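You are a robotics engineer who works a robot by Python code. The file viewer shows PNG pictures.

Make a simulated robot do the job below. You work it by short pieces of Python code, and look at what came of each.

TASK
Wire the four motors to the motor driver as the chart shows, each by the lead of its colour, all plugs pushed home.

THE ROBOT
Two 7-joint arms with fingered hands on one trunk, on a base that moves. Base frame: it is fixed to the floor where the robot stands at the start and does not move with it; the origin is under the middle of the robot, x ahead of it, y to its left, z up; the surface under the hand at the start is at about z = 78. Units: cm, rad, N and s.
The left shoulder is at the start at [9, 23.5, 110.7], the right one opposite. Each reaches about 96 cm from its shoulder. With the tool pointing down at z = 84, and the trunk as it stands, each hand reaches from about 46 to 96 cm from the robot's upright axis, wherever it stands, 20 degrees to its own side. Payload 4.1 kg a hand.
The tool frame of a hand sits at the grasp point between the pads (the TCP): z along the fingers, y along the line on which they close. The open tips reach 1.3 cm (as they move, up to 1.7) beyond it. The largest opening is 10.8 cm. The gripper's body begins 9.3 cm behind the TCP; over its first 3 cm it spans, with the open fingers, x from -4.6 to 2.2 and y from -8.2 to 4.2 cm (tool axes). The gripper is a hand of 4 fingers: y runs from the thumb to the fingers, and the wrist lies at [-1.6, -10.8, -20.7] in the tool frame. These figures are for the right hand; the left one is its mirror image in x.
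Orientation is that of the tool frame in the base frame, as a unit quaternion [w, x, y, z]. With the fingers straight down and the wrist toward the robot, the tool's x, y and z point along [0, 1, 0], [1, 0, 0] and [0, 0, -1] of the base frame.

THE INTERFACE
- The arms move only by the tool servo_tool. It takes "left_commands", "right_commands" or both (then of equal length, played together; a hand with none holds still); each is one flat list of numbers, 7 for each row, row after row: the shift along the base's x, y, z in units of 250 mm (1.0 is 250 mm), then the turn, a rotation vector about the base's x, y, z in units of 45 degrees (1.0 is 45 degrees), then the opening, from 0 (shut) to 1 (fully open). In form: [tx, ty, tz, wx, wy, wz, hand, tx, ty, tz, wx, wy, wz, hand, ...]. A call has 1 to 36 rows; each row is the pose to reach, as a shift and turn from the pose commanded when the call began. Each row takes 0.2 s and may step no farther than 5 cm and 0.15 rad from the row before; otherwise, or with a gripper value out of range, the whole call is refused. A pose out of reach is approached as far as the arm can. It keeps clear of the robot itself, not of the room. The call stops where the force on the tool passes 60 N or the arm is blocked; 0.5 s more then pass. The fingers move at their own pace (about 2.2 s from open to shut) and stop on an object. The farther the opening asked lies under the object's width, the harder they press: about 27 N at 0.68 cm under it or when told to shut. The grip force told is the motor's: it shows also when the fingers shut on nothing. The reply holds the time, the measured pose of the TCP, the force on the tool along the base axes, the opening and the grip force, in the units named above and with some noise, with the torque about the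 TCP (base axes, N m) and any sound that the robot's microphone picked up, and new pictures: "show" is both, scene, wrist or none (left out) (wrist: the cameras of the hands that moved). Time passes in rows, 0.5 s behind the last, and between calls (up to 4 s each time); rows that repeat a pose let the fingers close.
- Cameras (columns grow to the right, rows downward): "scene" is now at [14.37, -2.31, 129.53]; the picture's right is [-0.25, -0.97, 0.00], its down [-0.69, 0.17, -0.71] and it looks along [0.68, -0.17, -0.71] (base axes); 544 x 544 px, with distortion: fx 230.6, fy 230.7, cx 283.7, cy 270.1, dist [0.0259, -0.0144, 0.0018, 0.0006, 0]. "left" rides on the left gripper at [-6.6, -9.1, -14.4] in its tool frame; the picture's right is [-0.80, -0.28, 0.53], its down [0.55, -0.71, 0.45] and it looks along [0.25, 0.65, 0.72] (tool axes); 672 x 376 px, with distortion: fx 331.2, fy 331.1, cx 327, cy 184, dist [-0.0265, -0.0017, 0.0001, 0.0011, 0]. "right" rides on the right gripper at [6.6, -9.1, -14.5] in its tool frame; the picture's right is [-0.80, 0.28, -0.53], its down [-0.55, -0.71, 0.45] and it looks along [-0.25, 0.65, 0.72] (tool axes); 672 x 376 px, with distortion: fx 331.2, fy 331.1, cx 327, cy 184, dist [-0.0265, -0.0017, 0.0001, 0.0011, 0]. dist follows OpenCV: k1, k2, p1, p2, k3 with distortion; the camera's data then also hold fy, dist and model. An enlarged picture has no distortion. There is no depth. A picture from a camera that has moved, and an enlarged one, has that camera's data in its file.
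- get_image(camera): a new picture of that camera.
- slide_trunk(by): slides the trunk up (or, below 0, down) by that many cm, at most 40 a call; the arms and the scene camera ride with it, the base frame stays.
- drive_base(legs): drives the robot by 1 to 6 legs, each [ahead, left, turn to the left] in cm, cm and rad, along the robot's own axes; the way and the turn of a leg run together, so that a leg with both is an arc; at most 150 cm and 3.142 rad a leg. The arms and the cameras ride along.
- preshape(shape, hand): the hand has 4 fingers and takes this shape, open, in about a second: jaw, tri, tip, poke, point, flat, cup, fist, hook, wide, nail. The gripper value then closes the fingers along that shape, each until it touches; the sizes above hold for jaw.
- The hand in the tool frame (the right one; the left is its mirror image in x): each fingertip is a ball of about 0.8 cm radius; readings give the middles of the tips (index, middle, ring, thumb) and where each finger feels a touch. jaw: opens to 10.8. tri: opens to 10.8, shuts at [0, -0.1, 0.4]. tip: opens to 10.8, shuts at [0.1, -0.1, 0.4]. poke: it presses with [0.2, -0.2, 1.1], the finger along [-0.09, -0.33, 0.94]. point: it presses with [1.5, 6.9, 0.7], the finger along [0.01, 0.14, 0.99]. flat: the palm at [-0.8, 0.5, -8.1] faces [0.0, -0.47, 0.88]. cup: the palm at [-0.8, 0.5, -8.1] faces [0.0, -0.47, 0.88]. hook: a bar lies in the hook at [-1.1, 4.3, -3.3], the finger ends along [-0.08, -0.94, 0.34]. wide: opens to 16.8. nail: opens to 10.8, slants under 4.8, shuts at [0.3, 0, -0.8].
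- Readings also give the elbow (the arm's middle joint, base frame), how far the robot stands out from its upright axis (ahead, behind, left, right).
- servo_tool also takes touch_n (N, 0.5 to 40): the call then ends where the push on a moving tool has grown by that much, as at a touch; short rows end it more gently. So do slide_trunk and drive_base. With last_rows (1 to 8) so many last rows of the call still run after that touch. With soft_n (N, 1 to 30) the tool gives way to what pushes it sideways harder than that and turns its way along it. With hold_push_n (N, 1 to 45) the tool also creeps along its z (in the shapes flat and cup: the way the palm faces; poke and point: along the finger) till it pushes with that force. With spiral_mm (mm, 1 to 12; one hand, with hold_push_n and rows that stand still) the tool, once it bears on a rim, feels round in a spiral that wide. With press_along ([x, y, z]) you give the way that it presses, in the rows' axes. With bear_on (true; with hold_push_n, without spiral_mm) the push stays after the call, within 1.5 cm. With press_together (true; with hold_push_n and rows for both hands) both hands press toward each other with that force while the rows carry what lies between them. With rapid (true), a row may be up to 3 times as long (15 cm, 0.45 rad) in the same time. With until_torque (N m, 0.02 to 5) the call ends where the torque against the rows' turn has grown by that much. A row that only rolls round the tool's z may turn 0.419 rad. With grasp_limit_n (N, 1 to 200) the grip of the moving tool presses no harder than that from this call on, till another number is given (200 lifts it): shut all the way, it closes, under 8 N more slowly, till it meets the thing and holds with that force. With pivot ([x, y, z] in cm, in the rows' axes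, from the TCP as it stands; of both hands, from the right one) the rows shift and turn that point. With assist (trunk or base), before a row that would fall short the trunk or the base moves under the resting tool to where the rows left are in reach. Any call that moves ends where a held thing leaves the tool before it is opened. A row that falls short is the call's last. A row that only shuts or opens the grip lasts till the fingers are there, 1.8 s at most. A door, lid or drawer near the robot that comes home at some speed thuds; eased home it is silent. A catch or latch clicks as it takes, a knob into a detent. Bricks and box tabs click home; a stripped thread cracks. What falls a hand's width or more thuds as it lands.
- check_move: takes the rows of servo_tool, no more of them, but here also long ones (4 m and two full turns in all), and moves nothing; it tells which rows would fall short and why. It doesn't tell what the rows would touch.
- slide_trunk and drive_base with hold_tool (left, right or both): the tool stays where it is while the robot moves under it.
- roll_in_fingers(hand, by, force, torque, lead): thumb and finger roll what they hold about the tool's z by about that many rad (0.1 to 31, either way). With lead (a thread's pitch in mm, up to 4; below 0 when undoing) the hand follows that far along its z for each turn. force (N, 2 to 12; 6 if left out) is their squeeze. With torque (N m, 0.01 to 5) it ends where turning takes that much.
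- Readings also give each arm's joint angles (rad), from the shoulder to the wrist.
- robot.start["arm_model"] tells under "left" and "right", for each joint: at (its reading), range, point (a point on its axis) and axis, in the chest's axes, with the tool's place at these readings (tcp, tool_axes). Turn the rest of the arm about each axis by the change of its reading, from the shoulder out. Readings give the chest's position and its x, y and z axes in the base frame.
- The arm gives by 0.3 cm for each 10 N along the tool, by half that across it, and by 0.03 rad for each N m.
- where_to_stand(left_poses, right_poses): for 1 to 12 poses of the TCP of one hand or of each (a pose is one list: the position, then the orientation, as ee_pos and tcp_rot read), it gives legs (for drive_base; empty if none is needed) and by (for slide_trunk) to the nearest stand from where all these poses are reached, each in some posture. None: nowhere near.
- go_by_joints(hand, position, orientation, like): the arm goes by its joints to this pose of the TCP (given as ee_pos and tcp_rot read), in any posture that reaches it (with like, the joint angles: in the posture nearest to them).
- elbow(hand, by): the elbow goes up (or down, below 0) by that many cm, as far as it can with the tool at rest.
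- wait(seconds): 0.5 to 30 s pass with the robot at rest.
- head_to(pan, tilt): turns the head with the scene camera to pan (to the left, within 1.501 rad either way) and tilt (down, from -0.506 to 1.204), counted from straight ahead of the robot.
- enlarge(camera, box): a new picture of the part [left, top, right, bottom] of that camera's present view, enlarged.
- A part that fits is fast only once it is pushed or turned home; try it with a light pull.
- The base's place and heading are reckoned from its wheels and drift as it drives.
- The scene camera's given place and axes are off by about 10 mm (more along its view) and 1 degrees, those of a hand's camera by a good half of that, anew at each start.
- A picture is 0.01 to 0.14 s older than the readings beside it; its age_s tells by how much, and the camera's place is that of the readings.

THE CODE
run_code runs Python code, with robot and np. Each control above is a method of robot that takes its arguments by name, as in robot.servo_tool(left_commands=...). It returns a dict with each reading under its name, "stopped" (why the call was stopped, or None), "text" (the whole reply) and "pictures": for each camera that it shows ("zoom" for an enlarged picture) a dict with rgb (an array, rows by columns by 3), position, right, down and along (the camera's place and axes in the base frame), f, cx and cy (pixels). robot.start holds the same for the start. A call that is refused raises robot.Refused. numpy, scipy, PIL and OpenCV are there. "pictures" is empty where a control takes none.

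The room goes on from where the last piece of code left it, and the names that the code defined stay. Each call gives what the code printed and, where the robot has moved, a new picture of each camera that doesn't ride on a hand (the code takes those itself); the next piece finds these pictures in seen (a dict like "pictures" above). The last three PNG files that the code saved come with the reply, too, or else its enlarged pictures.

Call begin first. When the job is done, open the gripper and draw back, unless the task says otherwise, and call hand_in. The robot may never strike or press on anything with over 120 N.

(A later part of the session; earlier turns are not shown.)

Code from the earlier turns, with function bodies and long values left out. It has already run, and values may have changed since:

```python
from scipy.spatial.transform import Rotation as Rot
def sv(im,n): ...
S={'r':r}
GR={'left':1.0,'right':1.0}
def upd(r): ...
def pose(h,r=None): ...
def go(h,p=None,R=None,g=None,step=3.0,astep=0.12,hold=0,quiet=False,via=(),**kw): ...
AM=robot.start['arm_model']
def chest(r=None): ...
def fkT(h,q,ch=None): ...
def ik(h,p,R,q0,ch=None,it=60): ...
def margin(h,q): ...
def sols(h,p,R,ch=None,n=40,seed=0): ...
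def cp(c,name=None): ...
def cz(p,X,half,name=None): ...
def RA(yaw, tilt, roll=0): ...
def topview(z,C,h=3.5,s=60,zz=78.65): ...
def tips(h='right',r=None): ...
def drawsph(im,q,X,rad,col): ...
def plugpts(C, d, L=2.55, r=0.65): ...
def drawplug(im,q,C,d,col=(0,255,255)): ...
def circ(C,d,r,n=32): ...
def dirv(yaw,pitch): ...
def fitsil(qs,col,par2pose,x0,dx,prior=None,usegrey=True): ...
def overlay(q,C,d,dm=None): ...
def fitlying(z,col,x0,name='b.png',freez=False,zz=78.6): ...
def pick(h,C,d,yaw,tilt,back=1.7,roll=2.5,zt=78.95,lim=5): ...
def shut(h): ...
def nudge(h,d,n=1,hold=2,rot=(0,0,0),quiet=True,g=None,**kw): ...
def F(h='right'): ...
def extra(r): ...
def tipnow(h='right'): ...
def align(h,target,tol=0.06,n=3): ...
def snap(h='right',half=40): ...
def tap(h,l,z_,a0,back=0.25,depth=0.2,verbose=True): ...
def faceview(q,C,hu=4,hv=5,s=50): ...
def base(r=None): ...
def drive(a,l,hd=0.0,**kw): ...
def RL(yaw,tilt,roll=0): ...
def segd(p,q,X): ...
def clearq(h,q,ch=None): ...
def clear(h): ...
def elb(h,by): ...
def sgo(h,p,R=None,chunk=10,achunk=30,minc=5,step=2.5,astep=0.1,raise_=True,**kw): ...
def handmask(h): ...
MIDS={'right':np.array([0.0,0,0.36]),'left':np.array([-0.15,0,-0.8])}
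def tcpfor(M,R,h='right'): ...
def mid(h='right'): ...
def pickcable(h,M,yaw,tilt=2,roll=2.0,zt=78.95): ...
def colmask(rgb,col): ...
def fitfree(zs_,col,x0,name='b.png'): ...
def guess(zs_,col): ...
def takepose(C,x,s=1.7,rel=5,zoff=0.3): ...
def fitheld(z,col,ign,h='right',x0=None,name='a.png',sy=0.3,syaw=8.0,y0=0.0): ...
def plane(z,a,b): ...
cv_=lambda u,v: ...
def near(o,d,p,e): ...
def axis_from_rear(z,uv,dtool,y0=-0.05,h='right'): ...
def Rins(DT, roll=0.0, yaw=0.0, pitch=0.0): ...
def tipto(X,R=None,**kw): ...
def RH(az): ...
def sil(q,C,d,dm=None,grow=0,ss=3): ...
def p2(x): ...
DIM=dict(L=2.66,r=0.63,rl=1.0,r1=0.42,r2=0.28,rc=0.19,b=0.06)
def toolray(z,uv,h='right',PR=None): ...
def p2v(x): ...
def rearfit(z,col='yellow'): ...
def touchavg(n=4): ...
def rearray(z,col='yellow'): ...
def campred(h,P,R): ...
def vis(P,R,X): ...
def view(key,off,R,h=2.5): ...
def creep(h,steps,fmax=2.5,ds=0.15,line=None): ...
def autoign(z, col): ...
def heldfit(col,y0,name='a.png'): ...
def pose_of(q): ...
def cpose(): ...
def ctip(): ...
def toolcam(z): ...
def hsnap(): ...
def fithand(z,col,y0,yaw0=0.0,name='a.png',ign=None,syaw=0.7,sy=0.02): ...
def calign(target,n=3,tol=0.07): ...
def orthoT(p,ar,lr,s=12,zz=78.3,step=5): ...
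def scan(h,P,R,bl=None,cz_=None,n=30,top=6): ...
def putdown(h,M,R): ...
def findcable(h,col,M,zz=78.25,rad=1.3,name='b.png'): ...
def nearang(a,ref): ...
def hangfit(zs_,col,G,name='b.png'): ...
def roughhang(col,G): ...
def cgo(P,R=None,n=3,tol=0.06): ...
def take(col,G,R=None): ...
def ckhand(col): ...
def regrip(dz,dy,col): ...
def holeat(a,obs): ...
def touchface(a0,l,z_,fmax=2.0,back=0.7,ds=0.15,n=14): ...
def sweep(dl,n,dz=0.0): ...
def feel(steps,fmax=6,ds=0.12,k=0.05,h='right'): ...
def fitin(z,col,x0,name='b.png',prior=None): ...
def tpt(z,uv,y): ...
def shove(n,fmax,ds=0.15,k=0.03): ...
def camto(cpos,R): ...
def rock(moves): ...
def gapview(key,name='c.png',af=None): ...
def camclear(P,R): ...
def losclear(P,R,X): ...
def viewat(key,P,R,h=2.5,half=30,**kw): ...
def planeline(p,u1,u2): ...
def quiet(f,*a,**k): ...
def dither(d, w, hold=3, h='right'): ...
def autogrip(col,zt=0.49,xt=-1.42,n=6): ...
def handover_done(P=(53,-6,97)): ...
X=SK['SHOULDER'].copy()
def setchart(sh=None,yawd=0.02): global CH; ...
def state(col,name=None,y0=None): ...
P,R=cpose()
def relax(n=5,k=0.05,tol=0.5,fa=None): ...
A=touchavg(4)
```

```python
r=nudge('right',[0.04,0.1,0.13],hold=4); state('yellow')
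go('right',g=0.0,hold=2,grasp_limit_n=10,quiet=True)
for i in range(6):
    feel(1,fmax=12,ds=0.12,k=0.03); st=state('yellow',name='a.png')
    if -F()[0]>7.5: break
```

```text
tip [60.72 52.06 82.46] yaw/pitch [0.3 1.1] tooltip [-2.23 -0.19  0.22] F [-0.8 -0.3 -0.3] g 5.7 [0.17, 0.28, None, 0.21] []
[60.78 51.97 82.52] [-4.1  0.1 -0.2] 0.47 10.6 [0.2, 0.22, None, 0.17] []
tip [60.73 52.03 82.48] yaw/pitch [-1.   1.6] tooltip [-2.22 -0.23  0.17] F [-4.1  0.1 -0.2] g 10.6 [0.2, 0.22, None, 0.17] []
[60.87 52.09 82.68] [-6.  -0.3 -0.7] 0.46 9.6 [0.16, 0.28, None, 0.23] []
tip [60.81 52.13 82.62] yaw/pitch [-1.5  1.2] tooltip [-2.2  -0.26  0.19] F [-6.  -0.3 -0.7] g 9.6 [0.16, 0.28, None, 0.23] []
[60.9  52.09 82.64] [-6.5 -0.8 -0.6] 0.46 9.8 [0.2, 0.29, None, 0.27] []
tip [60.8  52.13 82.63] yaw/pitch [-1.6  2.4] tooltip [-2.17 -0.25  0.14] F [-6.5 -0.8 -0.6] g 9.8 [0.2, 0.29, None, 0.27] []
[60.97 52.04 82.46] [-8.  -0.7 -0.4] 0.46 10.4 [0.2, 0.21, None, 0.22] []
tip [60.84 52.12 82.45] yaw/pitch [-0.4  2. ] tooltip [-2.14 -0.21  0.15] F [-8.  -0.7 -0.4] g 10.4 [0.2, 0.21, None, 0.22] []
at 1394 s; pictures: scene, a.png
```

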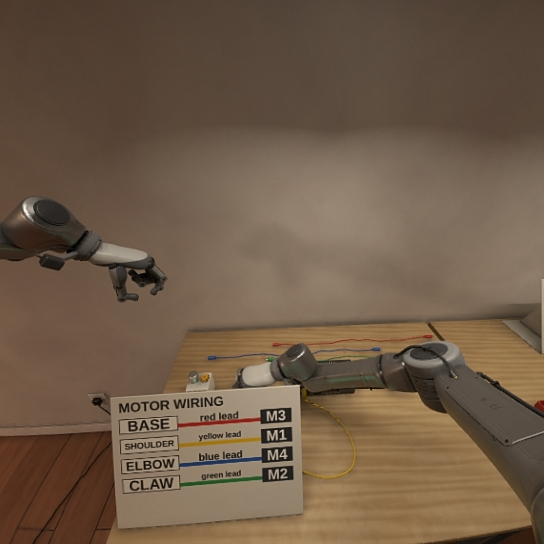

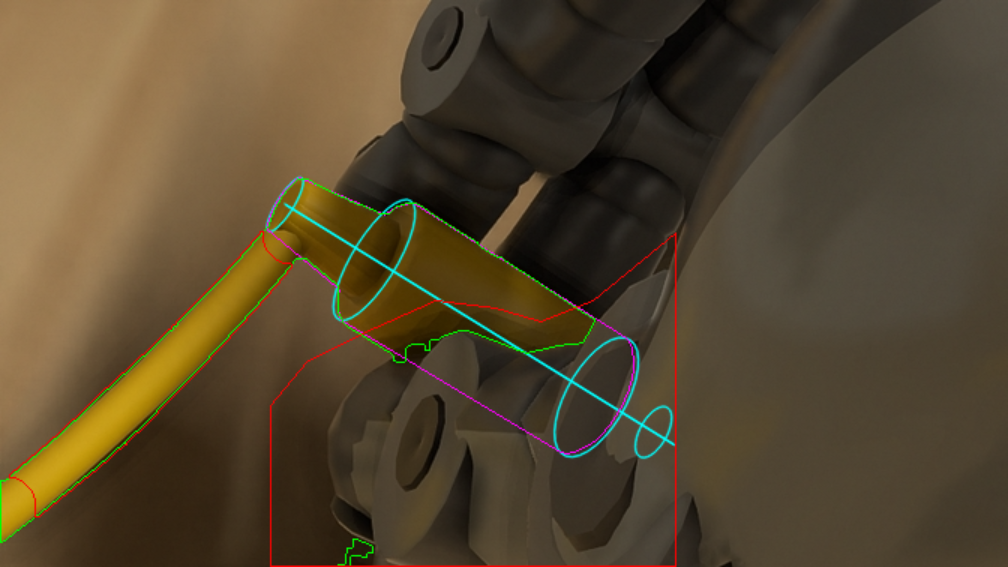

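```python
for i in range(2):
    feel(1,fmax=12,ds=0.12,k=0.03); st=state('yellow',name='a.png')
    if -F()[0]>9.3: break
for i in range(7):
    r=nudge('right',[-0.12,0,0],hold=3); print(ctip().round(2),F().round(1),r['right_touch'][2])
    if F()[0]>1.2: break
st=state('yellow',name='a.png')
```

```text
[61.   52.05 82.49] [-8.8 -0.9 -0.6] 0.46 10.0 [0.13, 0.28, None, 0.11] []
tip [60.87 52.07 82.51] yaw/pitch [-1.8  2.8] tooltip [-2.14 -0.25  0.1 ] F [-8.8 -0.9 -0.6] g 10.0 [0.13, 0.28, None, 0.11] []
[61.11 52.11 82.59] [-10.2  -0.1  -0.5] 0.45 10.0 [0.25, 0.33, None, 0.19] []
tip [60.96 52.17 82.58] yaw/pitch [-0.6  1.6] tooltip [-2.12 -0.23  0.14] F [-10.2  -0.1  -0.5] g 10.0 [0.25, 0.33, None, 0.19] []
[61.12 52.11 82.58] [-10.3   0.   -0.7] None
[61.1  52.12 82.6 ] [-7.9 -0.7 -0.7] None
[60.99 51.94 82.49] [-5.2  0.5 -0.2] None
[60.96 51.86 82.5 ] [-1.4  2.  -0.1] None
[60.96 51.87 82.49] [-0.3  1.   0.4] None
[60.98 51.97 82.52] [ 1.6  0.9 -0.8] None
tip [60.91 51.96 82.62] yaw/pitch [-1.8  2.2] tooltip [-2.21 -0.26  0.02] F [ 1.6  0.9 -0.8] g 9.9 [0.23, 0.24, None, 0.18] []
at 1404 s; pictures: scene, a.png
```

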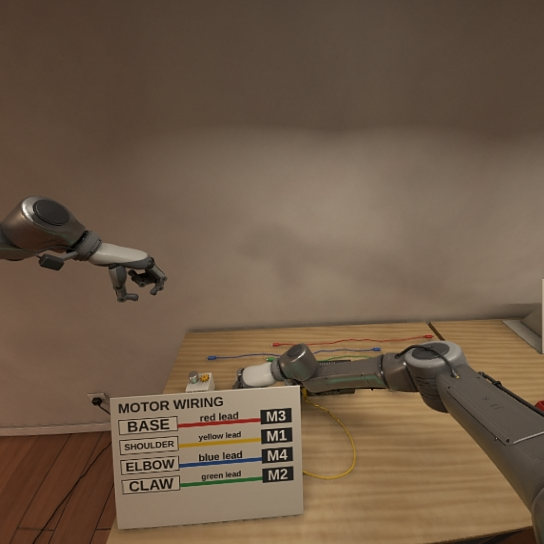

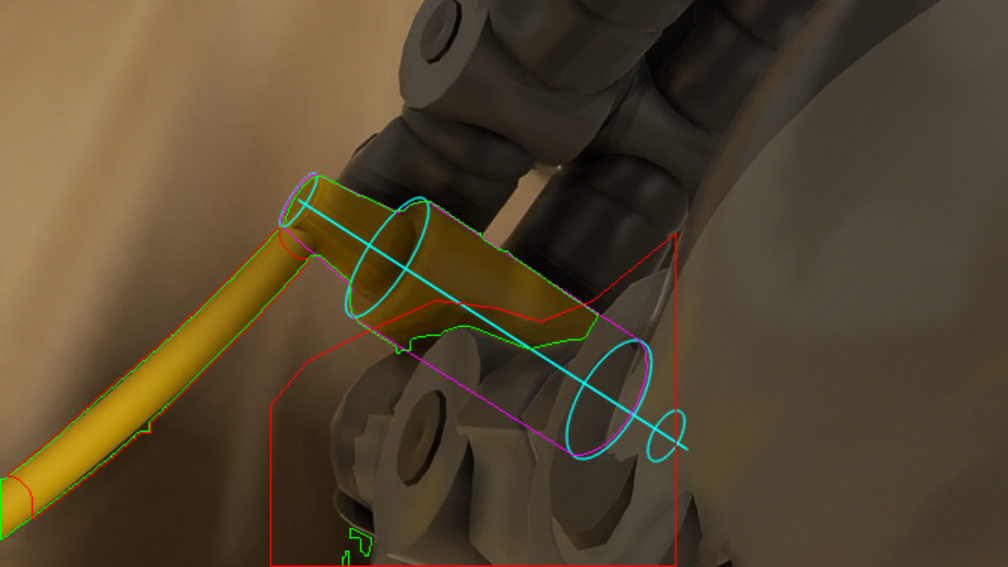

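```python
r=nudge('right',[0.12,0.03,0],hold=3); print(F().round(1))
PL=state('yellow'); P_ins,R_ins=cpose()
go('right',g=0.22,hold=3,quiet=True)
sv(hsnap()['rgb'],'a.png')
r=nudge('right',[-0.3,-0.6,2.8],n=4,hold=1,touch_n=3)
p=cp('right'); zA=cz(p,[58.5,52,82.4],50,'b.png')
r=sgo('right',[57.8,43,86.5],touch_n=3,step=1.0,minc=0,raise_=False)
r=sgo('right',[57,39,97],RA(75,0,0),touch_n=4,minc=0,raise_=False)
r=upd(robot.preshape(shape='tip',hand='right')); GR['right']=1.0
go('right',g=0.0,hold=8,grasp_limit_n=25,quiet=True); print(S['r']['right_fingertips'])
p=cp('right'); zB=cz(p,[58.5,52,82.4],30,'c.png')
```

```text
[ 1.   0.2 -0.2]
tip [60.91 51.98 82.6 ] yaw/pitch [-1.9  2.5] tooltip [-2.21 -0.26  0.  ] F [ 1.   0.2 -0.2] g 10.1 [0.23, 0.18, None, 0.21] []
right [57.79 42.97 86.67] [ 88.8 -19.   -3. ] elb [ 39.   3. 119.] q [ 0.99  0.74 -1.67  1.4  -0.29  0.4   1.18] {'upper': 30.8, 'fore': 7.5, 'cam': 7.5, 'hand': 8.0} []
right [56.94 38.96 96.72] [74.6 -0.2  0.2] elb [ 44.   5. 140.] q [ 1.6   0.84 -2.22  1.77 -0.24  0.08  1.74] {'upper': 38.5, 'fore': 10.0, 'cam': 7.9, 'hand': 5.1} []
[[0.2, 0.29, 0.45], [-0.94, -0.25, -6.34], [-2.73, -0.5, -7.11], [0.09, -0.52, 0.34]]
at 1425 s; pictures: scene, a.png, b.png, c.png
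```

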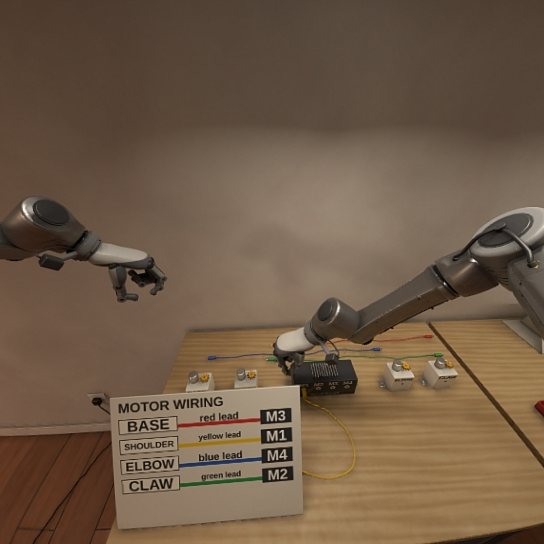

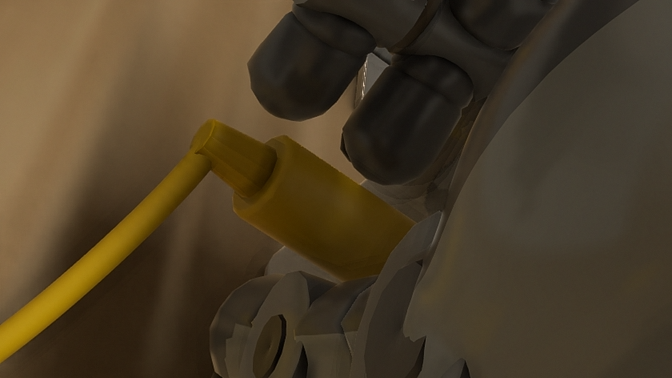

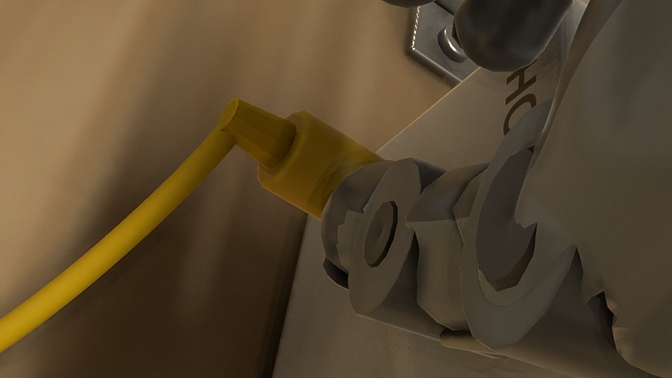

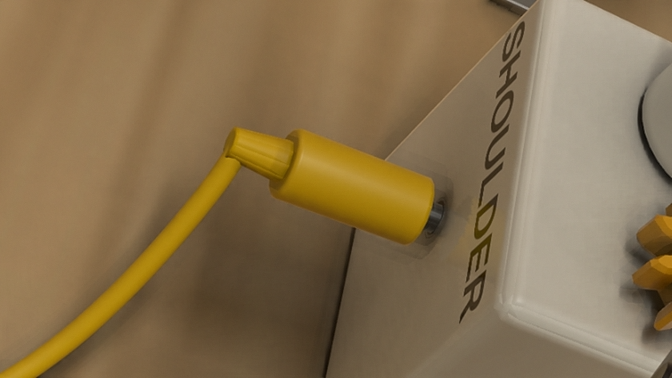

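```python
Rv=RA(75,0,-15)
r=sgo('right',[57,X[1]+3.5,97],Rv,hold=1,chunk=12,touch_n=5); upd(robot.wait(seconds=0.5))
p=cp('right'); zC=cz(p,[58.5,52,82.4],30)
def p2g(x): return np.array(x[:3]),dirv(x[3],x[4]),DIM
x,e=fitsil([zB,zC],'yellow',p2g,[60.0,52.05,82.4,-1,0],[.03,.03,.03,1,1],usegrey=False,prior=lambda x:[(x[3]+1)/4,x[4]/4]); print(x,e)
sv(np.vstack([overlay(z,*p2g(x)) for z in (zA,zB,zC)]),'a.png')
print('rear',x[:3]-3.66*dirv(x[3],x[4]))
for z in (zB,zC): xx=fitin(z,'yellow',[60.0,52.05,82.4],name=None); print('   rear',xx[:3]-3.66*dirv(xx[3],xx[4]))
```

```text
right [57.16 55.81 96.98] [75.2 15.  -0. ] elb [ 46.  31. 145.] q [ 1.95  0.2  -2.47  1.49  0.1   0.21  2.03] {'upper': 33.4, 'fore': 10.0, 'cam': 8.1, 'hand': 5.4} []
[60.056 52.025 82.541  2.202 -1.572] 8.051755332812983
rear [56.4   51.885 82.642]
plug front [60.115 52.149 82.374  1.077  0.309] 5.7
   rear [56.455 52.08  82.354]
plug front [60.112 52.02  82.406  2.139 -1.679] 4.3
   rear [56.456 51.884 82.513]
at 1434 s; pictures: scene, a.png
```

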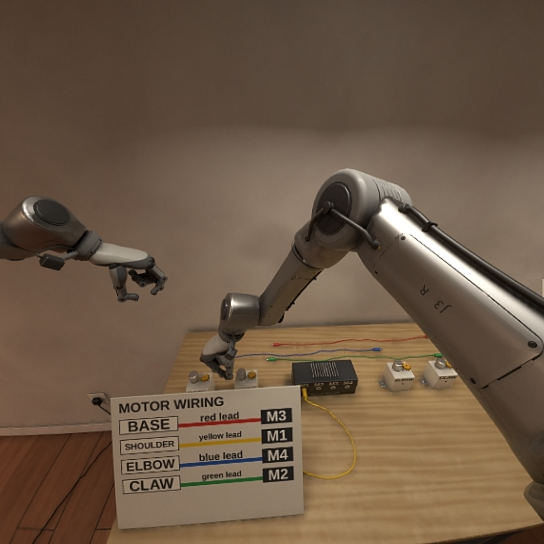

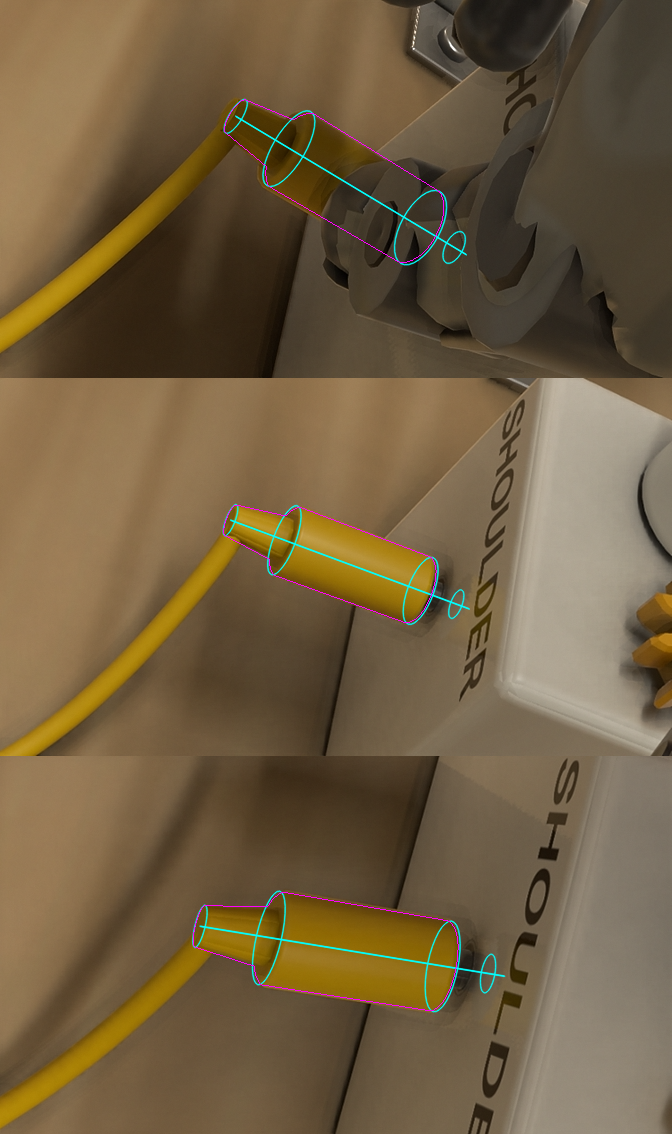

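```python
MC=np.array([0.17,-0.14,0.39])
def Rpush(roll=0,tilt=6,yaw=0):
    return Rot.from_rotvec(dirv(yaw,0)*np.radians(roll)).as_matrix()@RA(90+yaw,tilt,0)
Rp=Rpush(14,5,-1.2); RE=np.array([56.3,52.0,82.5])
P1=RE+[-1.3,0,0]-Rp@MC; print(P1,camclear(P1,Rp),camclear(P1+[0,0,2.5],Rp))
r=sgo('right',[57.0,40.5,96],RA(89,0,0),touch_n=4,minc=3)
r=sgo('right',[56.2,40.5,86],Rp,touch_n=3,step=1.2,minc=0,raise_=False)
r=sgo('right',P1+[0.7,-3,2.6],Rp,touch_n=2.5,step=0.8,minc=-2,raise_=False)
r=sgo('right',P1+[0.3,0,2.0],Rp,touch_n=2.5,step=0.5,minc=-2,raise_=False)
p=cp('left'); cz(p,[54,46,90],110,'b.png'); sv(snap('right',60)['rgb'],'a.png')
```

```text
[55.136 52.035 82.925] 1.0 -0.2
right [57.16 40.43 95.82] [88.9 -0.1 -0.1] elb [ 45.   7. 138.] q [ 1.57  0.78 -2.17  1.65 -0.24  0.29  1.56] {'upper': 36.6, 'fore': 9.8, 'cam': 7.5, 'hand': 5.2} []
right [56.14 40.58 86.26] [ 89.  -14.2  -4.9] elb [ 40.   1. 122.] q [ 1.05  0.8  -1.78  1.52 -0.27  0.27  1.17] {'upper': 33.1, 'fore': 6.7, 'cam': 7.9, 'hand': 6.3} []
right [55.77 49.   85.42] [ 88.6 -14.1  -4.9] elb [ 42.   7. 120.] q [ 1.1   0.63 -1.82  1.48 -0.24  0.16  1.24] {'upper': 26.9, 'fore': 0.3, 'cam': 0.2, 'hand': 3.1} []
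right [55.39 51.98 84.82] [ 89.1 -14.1  -5.3] elb [ 43.  10. 120.] q [ 1.11  0.56 -1.83  1.44 -0.23  0.13  1.24] {'upper': 24.1, 'fore': -1.3, 'cam': 0.1, 'hand': 2.3} []
at 1452 s; pictures: scene, b.png, a.png
```

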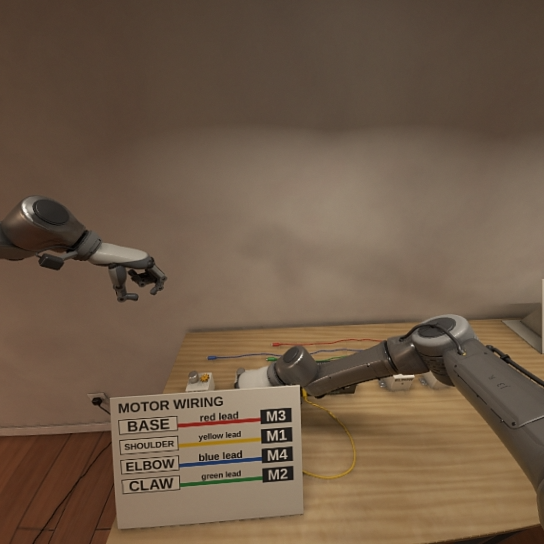

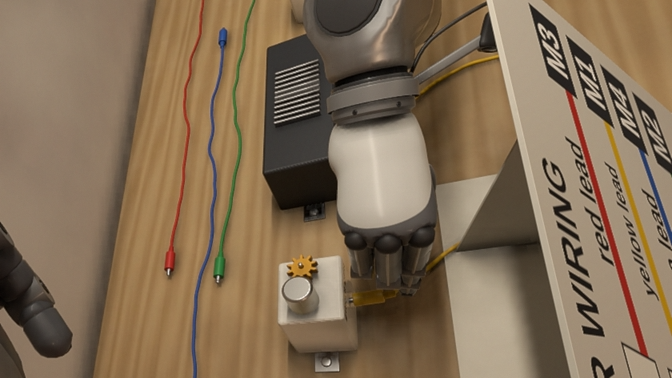

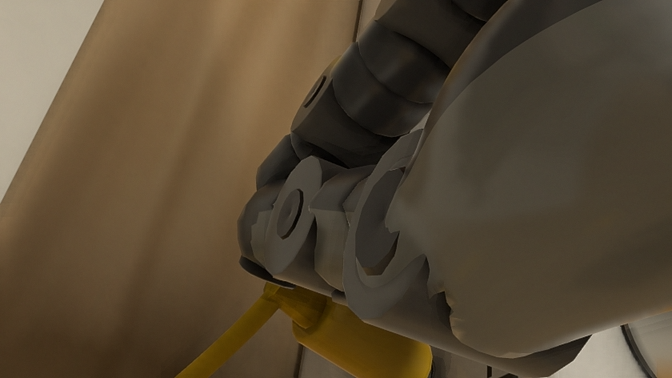

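```python
Rp=Rpush(15,3,-1.2); P1=RE+[-1.2,0,0]-Rp@MC
r=go('right',P1+[0.1,0,1.5],Rp,astep=0.03,step=0.4,touch_n=2.5,quiet=True)
r=go('right',P1,Rp,step=0.3,touch_n=2.5,hold=2); print(clear('right'))
cgo(P1)
shove(12,8.5,k=0)
sv(snap('right',60)['rgb'],'a.png'); p=cp('left'); cz(p,[58,52,83],22,'b.png')
```

```text
stopped: None t 1454.6
  right P [55.2  51.9  82.75] ypr [ 88.5 -14.7  -2.8] F [0.2 0.1 0.1] Tq [ 0.02 -0.02  0.01] w 0.0 g 24.9 elb [ 42.  10. 118.]
  >> left_mean force: [0.41, 0.55, 0.0]
  >> right_mean force: [0.16, -0.08, -0.19]
  >> right joints allow a turn about the tool's z of: [3.316, -4.887]
{'upper': 23.0, 'fore': -0.3, 'cam': 1.3, 'hand': 3.8}
at [55.27  51.966 82.929] want [55.25  52.029 82.921]
[55.35 52.05 82.93] [ 0.1 -0.1 -0. ] 0.0 24.6 None []
[55.59 52.07 82.83] [-0.1 -0.1 -0.4] 0.0 25.1 None []
[55.7  51.98 82.97] [ 0.  -0.3  0.2] 0.0 25.4 None []
[55.83 51.96 82.76] [-1.1  0.1  0. ] 0.0 25.0 None []
[55.86 52.   83.02] [-3.4 -0.1  0.2] 0.0 24.8 None []
[55.9  52.01 83.01] [-4.3  0.2  0.3] 0.0 25.5 None []
[56.06 52.05 83.16] [-6.7 -0.5  0. ] 0.0 25.0 None []
[56.01 52.1  83.  ] [-9.5 -0.3  0.3] 0.0 25.2 None []
at 1467 s; pictures: scene, a.png, b.png
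```

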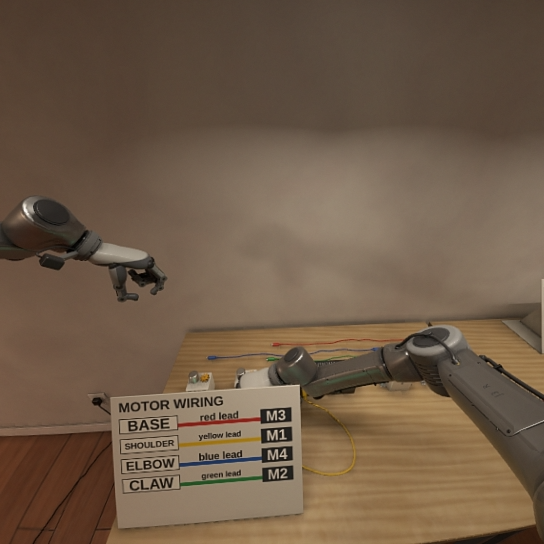

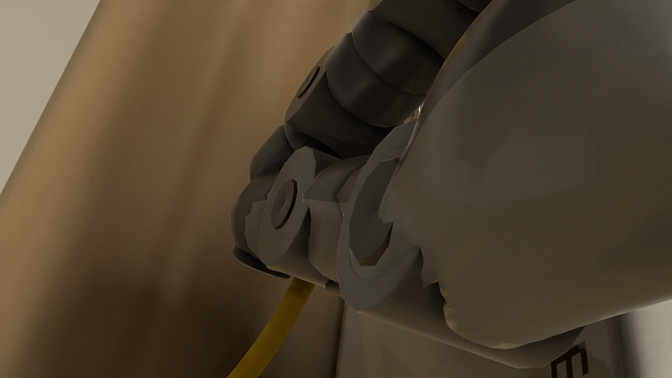

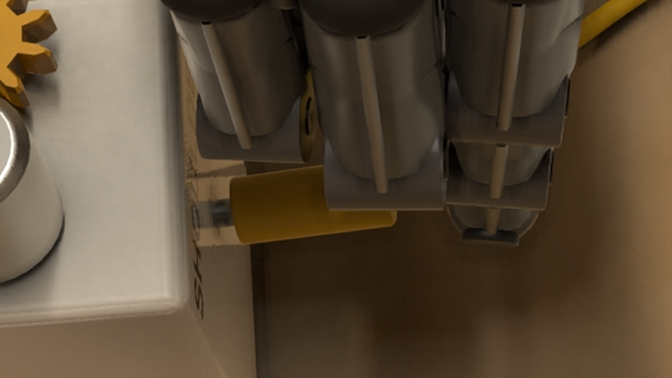

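```python
rock([[0.08,0.15,0],[0.08,0,-0.15],[0.08,-0.15,0]])
p=cp('left'); cz(p,[58,52,83],22,'b.png')
```

```text
[0.08 0.15 0.  ] [56.2  52.14 83.  ] [-8.  -0.  -0.1] []
[ 0.08  0.   -0.15] [56.37 52.21 82.76] [-7.6  0.2  0.1] ['heard: snap']
[ 0.08 -0.15  0.  ] [56.41 52.2  82.86] [-7.7  0.2  0.3] []
at 1470 s; pictures: scene, b.png
```

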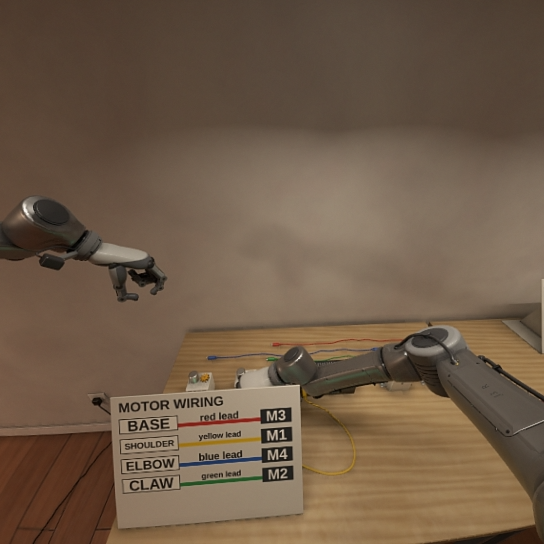

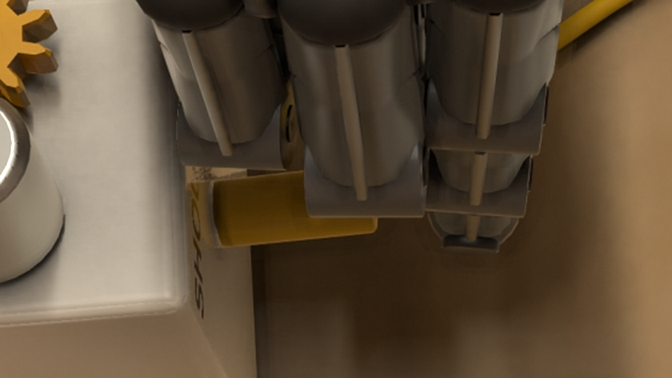

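```python
shove(3,11,ds=0.12,k=0)
p=cp('left'); i1=cz(p,[58,52,83],22)['rgb']
r=nudge('right',[-1.1,0,0],n=3,hold=2); print(F().round(1),cpose()[0])
r=go('right',pose('right')[0]+[0.0,-0.3,1.8],Rpush(15,0,-1.2),step=0.5,astep=0.03,touch_n=3,quiet=True)
r=sgo('right',[56.4,47,85.6],touch_n=3,step=0.8,minc=-3,raise_=False)
r=sgo('right',[56.6,40.5,87],touch_n=3,step=1.0,minc=-3,raise_=False)
r=sgo('right',[57,38.5,97],RA(75,0,0),touch_n=4,minc=0,raise_=False)
p=cp('right'); zB=cz(p,[58.5,52,82.4],30,'a.png'); p=cp('left'); i2=cz(p,[58,52,83],22)['rgb']; sv(np.vstack([i1,i2]),'b.png'); cp('left','c.png')
```

```text
[56.43 52.13 82.8 ] [-8.2  0.2  0.1] 0.0 25.0 None []
[56.38 52.2  82.7 ] [-10.4  -0.9   0. ] 0.0 25.3 None []
[56.58 52.1  82.84] [-12.7   0.    0.5] 0.0 24.9 None []
[-0.1  0.1  0.7] [55.976 51.923 82.878]
right [56.47 47.01 85.64] [ 88.7 -15.1  -0. ] elb [ 42.   6. 121.] q [ 1.11  0.65 -1.83  1.42 -0.19  0.3   1.23] {'upper': 27.6, 'fore': 3.4, 'cam': 2.8, 'hand': 5.7} []
right [56.45 40.49 86.99] [ 88.7 -15.1  -0. ] elb [ 40.   2. 122.] q [ 1.09  0.79 -1.81  1.48 -0.2   0.38  1.19] {'upper': 32.7, 'fore': 8.2, 'cam': 8.6, 'hand': 7.4} []
right [57.04 38.54 97.1 ] [75.1  0.1 -0. ] elb [ 44.   5. 140.] q [ 1.62  0.84 -2.24  1.79 -0.14  0.07  1.64] {'upper': 38.8, 'fore': 10.4, 'cam': 8.4, 'hand': 5.2} []
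at 1489 s; pictures: scene, a.png, b.png, c.png
```

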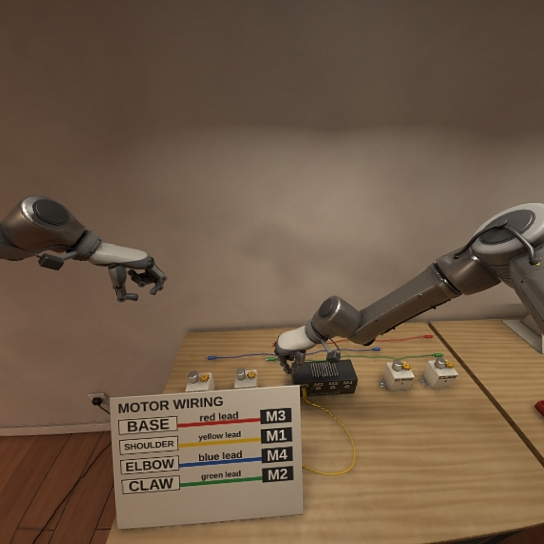

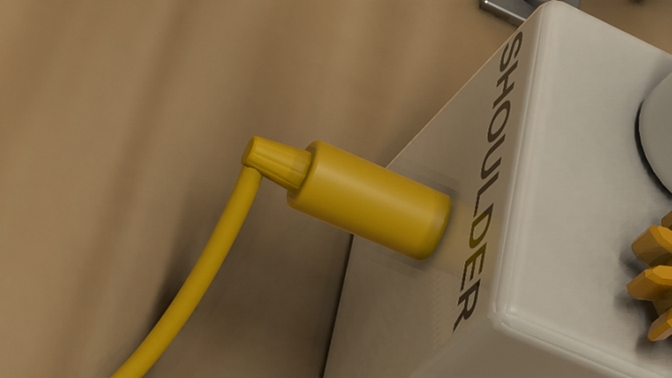

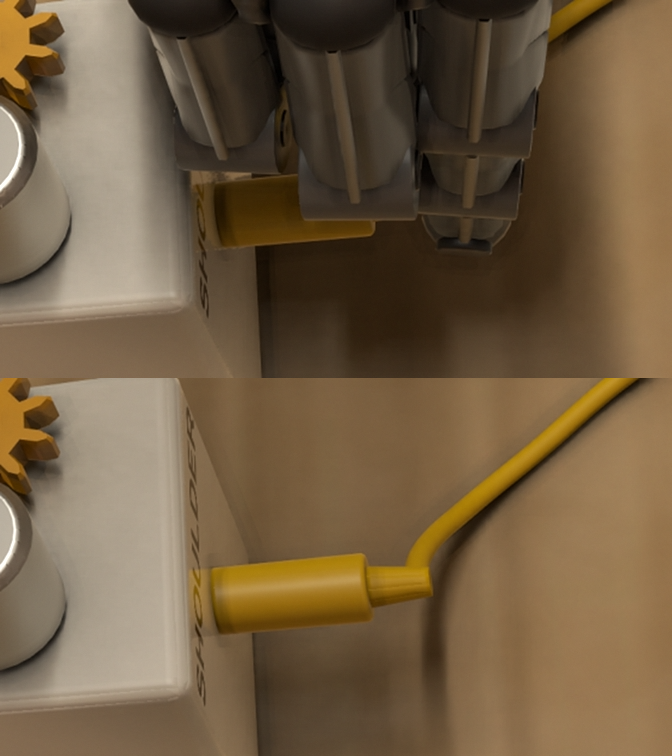

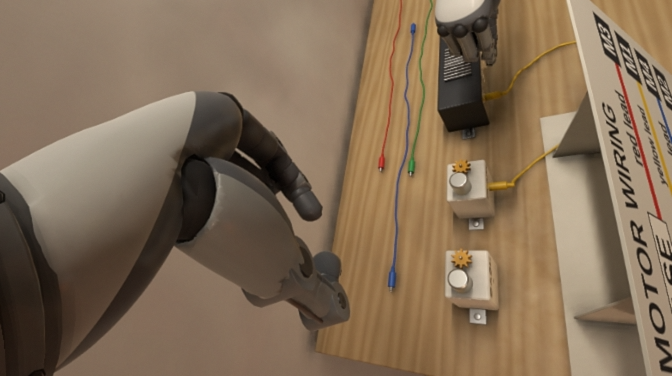

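```python
r=sgo('right',[50,8,110],RA(90,0,0),chunk=20,step=3.5)
r=upd(robot.preshape(shape='tri',hand='right')); GR['right']=1.0; MIDS['right']=np.array([0,0,0.3])
r=go('right',g=0.25,hold=2,quiet=True,grasp_limit_n=6)
p=cp('left'); sv(orthoT(p,[62,92],[25,75],s=14,step=5),'a.png')
print(chest()[0])
for bl in (45,30,15):
    print('base',bl); scan('left',np.array([75.5,38,78.1]),RL(0,2,2),bl=[0,bl],top=2,n=20)
```

```text
right [ 49.86   8.03 110.35] [90.5  0.   0. ] elb [ 23. -13. 146.] q [ 1.66  1.6  -2.15  1.76 -0.52  0.92  1.38] {'upper': 48.5, 'fore': 40.4, 'cam': 42.7, 'hand': 27.7} []
[  0.548  44.591 133.29 ]
base 45
-3.4 m 0.06 [ 1.23 -0.34  1.99  0.34  1.    0.39 -2.66] elb [ 39.  53. 117.] cam 19.3 hand 12.4
-3.6 m 0.18 [ 1.23 -0.16 -2.38  0.46  1.21 -0.53  1.63] elb [ 39.  55. 116.] cam 19.3 hand 12.4
-4.7 m 0.11 [ 1.04 -0.29  0.72  0.32  2.13  0.59 -2.64] elb [ 38.  55. 115.] cam 19.3 hand 12.3
base 30
1.2 m 0.0 [ 1.4   0.12 -2.57  0.62 -1.52  0.29 -1.8 ] elb [ 45.  48. 124.] cam 19.3 hand 12.4
1.2 m 0.0 [ 1.4   0.12 -2.56  0.62 -1.52  0.29 -1.8 ] elb [ 45.  48. 124.] cam 19.3 hand 12.4
-7.0 m 0.07 [ 0.72 -0.33  0.77  0.96  2.66  0.72  2.87] elb [ 31.  41. 106.] cam 19.3 hand 12.4
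base 15
1.9 m 0.06 [ 1.38  0.38 -2.5   0.76 -1.81  0.16 -1.7 ] elb [ 46.  43. 126.] cam 19.3 hand 12.4
1.0 m 0.12 [ 1.29  0.5  -2.45  1.03  0.22 -0.31  2.43] elb [ 44.  48. 124.] cam 19.3 hand 12.4
-6.4 m 0.32 [ 0.8   0.52 -0.84  0.85 -2.54  0.67 -2.58] elb [ 36.  52. 112.] cam 19.3 hand 12.4
at 1500 s; pictures: scene, a.png
```

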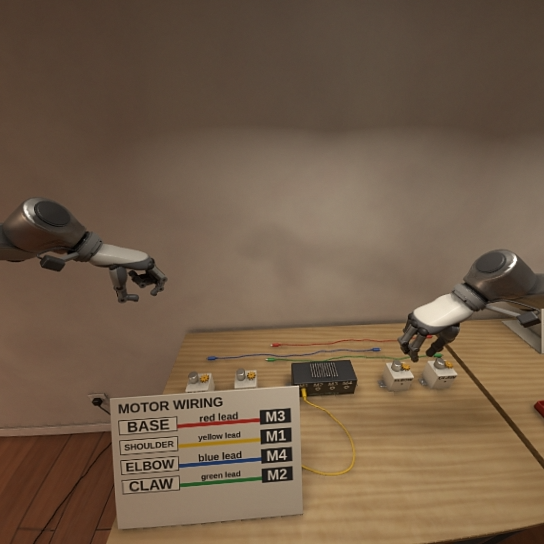

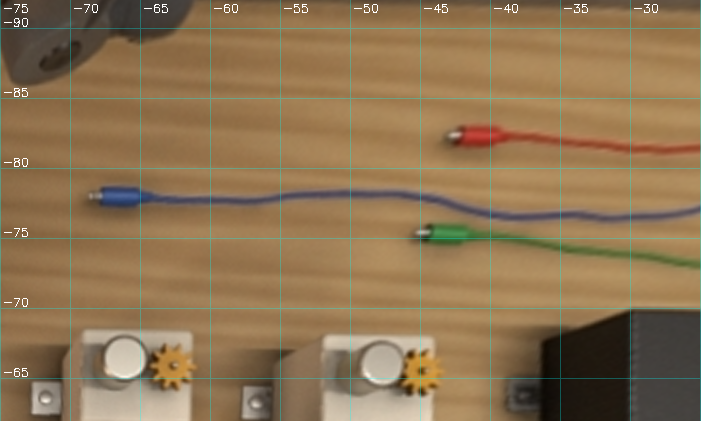

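```python
r=sgo('left',[54,75,126],RL(-50,0),chunk=20)
r=sgo('right',[54,26,110],RA(60,0,0),chunk=20,step=3.5)
r=drive(-2,7,0.03)
r=upd(robot.preshape(shape='nail',hand='right')); GR['right']=1.0; MIDS['right']=np.array([.15,0,-.8])
r=go('right',g=0.18,hold=1,quiet=True)
r=sgo('right',[72,-18,100],RA(0,0,0),chunk=20,step=3)
p=cp('right','a.png'); sv(orthoT(p,[62,92],[-30,15],s=15,step=5),'b.png')
```

```text
left [ 53.63  75.26 125.91] [-50.5  -0.    0.2] elb [ 19. 102. 151.] q [ 2.09  1.64 -2.15  1.88 -0.84  0.76  2.5 ] {'upper': 45.1, 'fore': 34.6, 'cam': 35.6, 'hand': 25.4} []
right [ 54.04  25.85 109.93] [60.1  0.1 -0.1] elb [ 33.  -6. 150.] q [ 1.9   1.27 -2.35  1.99 -0.7   0.22  2.3 ] {'upper': 46.7, 'fore': 26.4, 'cam': 25.2, 'hand': 14.7} []
stopped: None t 1507.2
  left P [ 52.    37.85 125.74] ypr [-50.6   0.1  -0.1] F [ 0.1  0.2 -1.2] Tq [0.01 0.02 0.  ] w 2.41 g 0.0 elb [ 17.  64. 151.]
  right P [ 52.16 -11.74 110.12] ypr [60.   0.3 -0.2] F [0.5 0.3 0.1] Tq [-0.03 -0.03 -0.02] w 2.71 g 0.1 elb [ 31. -43. 150.]
base [-1.905  7.118  0.009]
right [ 63.03 -15.2  104.72] [27.7  0.2  0.4] elb [ 37. -35. 151.] q [ 1.93  1.   -2.59  1.74 -0.68 -0.06  2.87] {'upper': 69.3, 'fore': 55.4, 'cam': 51.3, 'hand': 51.9} ['right hand out of reach, approached as far as the arm can: row 1 (row 1: joint 3, 7 at its end (1 is at the shoulder); short by 0.9 cm and 0.052 rad)']
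at 1513 s; pictures: scene, a.png, b.png
```

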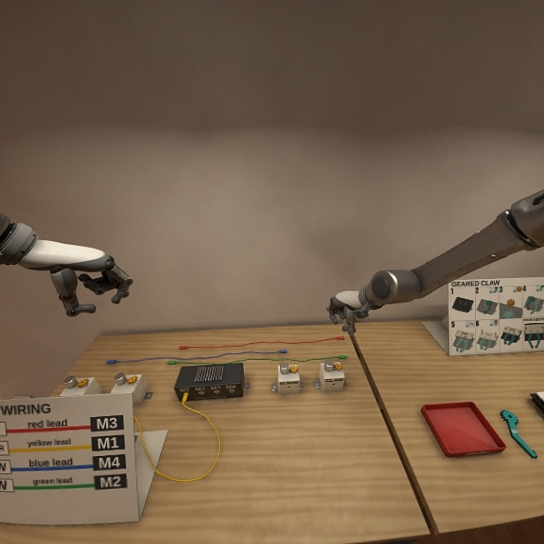

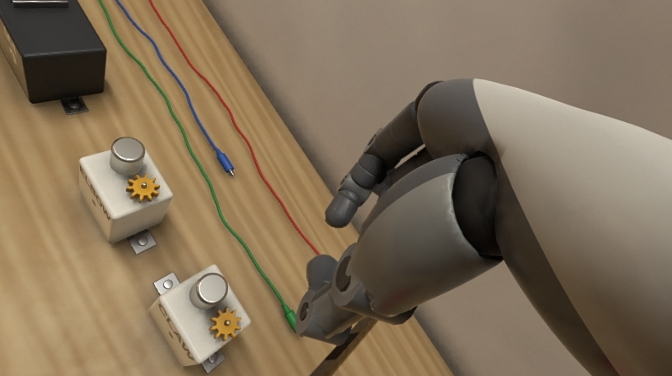

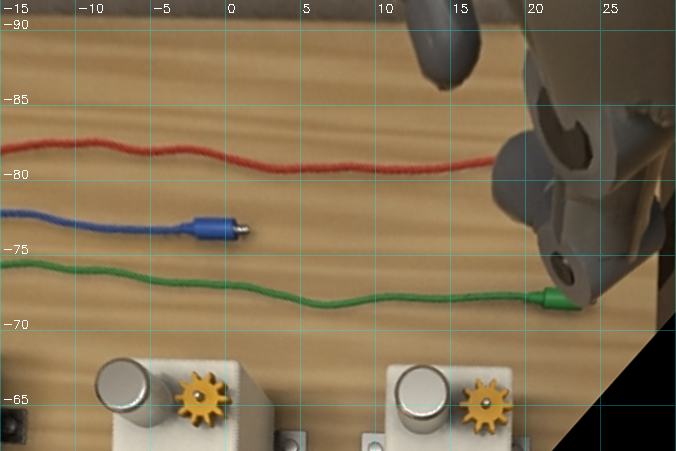

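```python
print(AM['right']['range'])
def scan2(h,P,R,bl=None,cz_=None,n=40):
    c,C=chest(); c=c.copy()
    if bl is not None: c[:2]=bl
    if cz_ is not None: c[2]=cz_
    qs=sols(h,np.array(P,float),R,(c,C),n=n)
    for q in qs[:8]: print('  m',round(margin(h,q),2),q.round(2),'elb',fkT(h,q,(c,C))[2][3].round(0))
for yaw in (0,15):
    print(yaw); scan2('right',[71.8,-5.7,78.1],RA(yaw,2,1))
print(ik('right',np.array([71.8,-5.7,78.1]),RA(0,2,1),S['r']['right_joint angles']),ik('right',np.array([71.8,-5.7,92]),RA(0,2,1),S['r']['right_joint angles']))
```

```text
[[-1.15192, 2.96706], [-0.40143, 2.56563], [-2.56563, 2.56563], [0.03491, 2.51327], [-2.86234, 2.86234], [-2.00713, 2.00713], [-3.00197, 3.00197]]
0
  m 0.9 [ 0.96  0.5  -1.6   1.16  0.37 -0.78  1.56] elb [ 39. -27. 115.]
  m 0.88 [ 0.87  0.48 -1.42  1.15  0.33 -0.83  1.41] elb [ 37. -27. 112.]
  m 0.29 [ 1.39  0.32 -2.28  0.88 -2.1   0.41 -1.51] elb [ 45. -17. 126.]
  m 0.24 [ 1.31  0.42 -2.33  1.17  0.43 -0.53  2.22] elb [ 44. -22. 124.]
  m 0.16 [ 1.34  0.4  -2.41  1.17  0.42 -0.5   2.31] elb [ 45. -21. 125.]
  m 0.15 [ 0.58 -0.25  0.22  0.97 -0.43 -0.84  0.18] elb [ 27.  -5. 103.]
  m 0.13 [ 1.35  0.39 -2.44  1.17  0.41 -0.49  2.35] elb [ 45. -20. 125.]
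  m 0.13 [ 0.8   0.42 -0.86  0.99 -2.74  0.85 -2.36] elb [ 36. -26. 111.]
15
  m 0.8 [ 1.03  0.55 -1.76  1.16  0.39 -0.52  1.48] elb [ 40. -28. 117.]
  m 0.76 [ 1.05  0.55 -1.81  1.16  0.38 -0.51  1.53] elb [ 40. -28. 118.]
  m 0.4 [ 1.33  0.41 -2.17  0.87 -2.05  0.24 -1.91] elb [ 45. -21. 125.]
  m 0.3 [ 1.26  0.48 -2.26  1.11  0.19 -0.34  2.13] elb [ 43. -24. 123.]
  m 0.27 [ 0.81  0.47 -0.93  0.92 -2.45  0.66 -2.73] elb [ 36. -28. 112.]
  m 0.25 [ 0.56 -0.15  0.09  1.03 -0.09 -0.89 -0.13] elb [ 28.  -9. 103.]
  m 0.16 [ 1.32  0.45 -2.4   1.08  0.07 -0.29  2.39] elb [ 44. -23. 125.]
  m 0.14 [ 1.32  0.44 -2.42  1.07  0.04 -0.28  2.43] elb [ 44. -23. 125.]
[ 1.402  0.343 -2.566  1.155  0.375 -0.438  2.517] [ 1.714  0.487 -2.566  1.528  0.471 -0.487  2.454]
at 1513 s; pictures: none, as the robot has not moved
```

```python
elb('right',-14)
r=sgo('right',[73,-6.5,92],RA(5,0,0),chunk=12,step=2.5,achunk=15,touch_n=5)
p=cp('right','a.png')
c,ang=findcable('right','green',[71.8,-5.7])
```

```text
elbow [ 37. -36. 151.] [ 1.93  1.   -2.59  1.74 -0.67 -0.06  2.87] {'upper': 69.3, 'fore': 55.4, 'cam': 51.2, 'hand': 51.8} ['right hand out of reach, approached as far as the arm can: row 1']
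right [73.   -6.56 91.99] [5.3 0.  0. ] elb [ 42. -32. 129.] q [ 1.28  0.73 -1.8   1.52  0.61 -0.76  1.58] {'upper': 64.2, 'fore': 41.7, 'cam': 38.3, 'hand': 44.7} []
cable at [71.878 -5.714] dir 79.1 width 0.43
at 1525 s; pictures: scene, a.png, b.png
```

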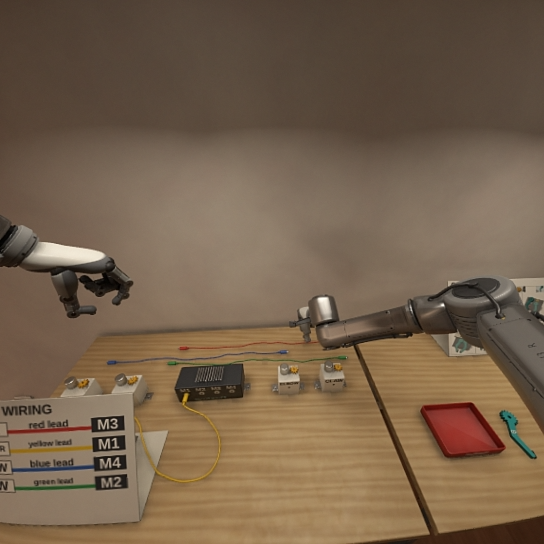

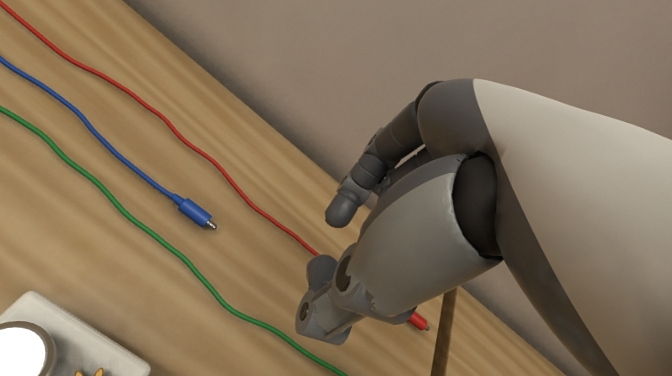

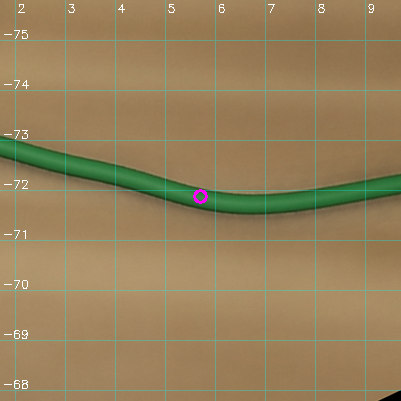

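```python
c,ang=findcable('right','green',[71.7,-6.3],name=None)
yaw=nearang(ang+90,0); print(yaw)
r=go('right',tcpfor([c[0],c[1],86],RA(yaw,2,1)),RA(yaw,2,1),step=1.0,touch_n=4,quiet=True)
pickcable('right',c,yaw,roll=1.0)
r=nudge('right',[0.5,0,6],n=8,hold=1)
cp('right','a.png'); cp('left','b.png')
```

```text
cable at [71.795 -6.29 ] dir 84.6 width 0.43
-5.437131865301694
stopped: stopped in row 7 (right hand): the force on the tool changed by as much as was asked; the commanded pose now lies on the row's line, as far along as the tool got t 1533.4
  right P [71.8  -6.56 78.13] ypr [-5.4 -1.2 -2.1] F [ 0.1 -0.2  2.8] Tq [-0.   -0.02  0.  ] w 1.96 g 0.0 elb [ 40. -27. 118.]
  >> right_touch: [[0.63, 1.4, 0.11], -, -, -]
  >> right joints allow a turn about the tool's z of: [1.047, -1.396]
  >> stopped in row 7 (right hand): the force on the tool changed by as much as was asked; the commanded pose now lies on the row's line, as far along as the tool got
[71.801 -6.38  78.924] [[73.453 -6.425 78.973]
 [70.061 -6.272 78.981]] {'upper': 58.1, 'fore': 38.1, 'cam': 37.2, 'hand': 41.1}
stopped: None t 1536.0
  right P [71.73 -6.5  78.18] ypr [-5.4 -1.  -2.2] F [-0.  -0.7  1.5] Tq [0.   0.02 0.  ] w 0.0 g 4.5 elb [ 40. -27. 118.]
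  >> left_mean force: [-0.12, -0.12, -0.04]
  >> right_mean force: [0.28, -0.34, 3.37]
  >> right_touch: [[0.74, 0.25, 0.13], -, -, -]
  >> right joints allow a turn about the tool's z of: [1.222, -1.396]
[71.733 -6.323 78.974] [[0.33, 0.49, -0.74], [-0.83, -0.22, -6.1], [-2.66, -0.65, -6.91], [0.22, -0.76, -0.91]]
at 1538 s; pictures: scene, a.png, b.png
```

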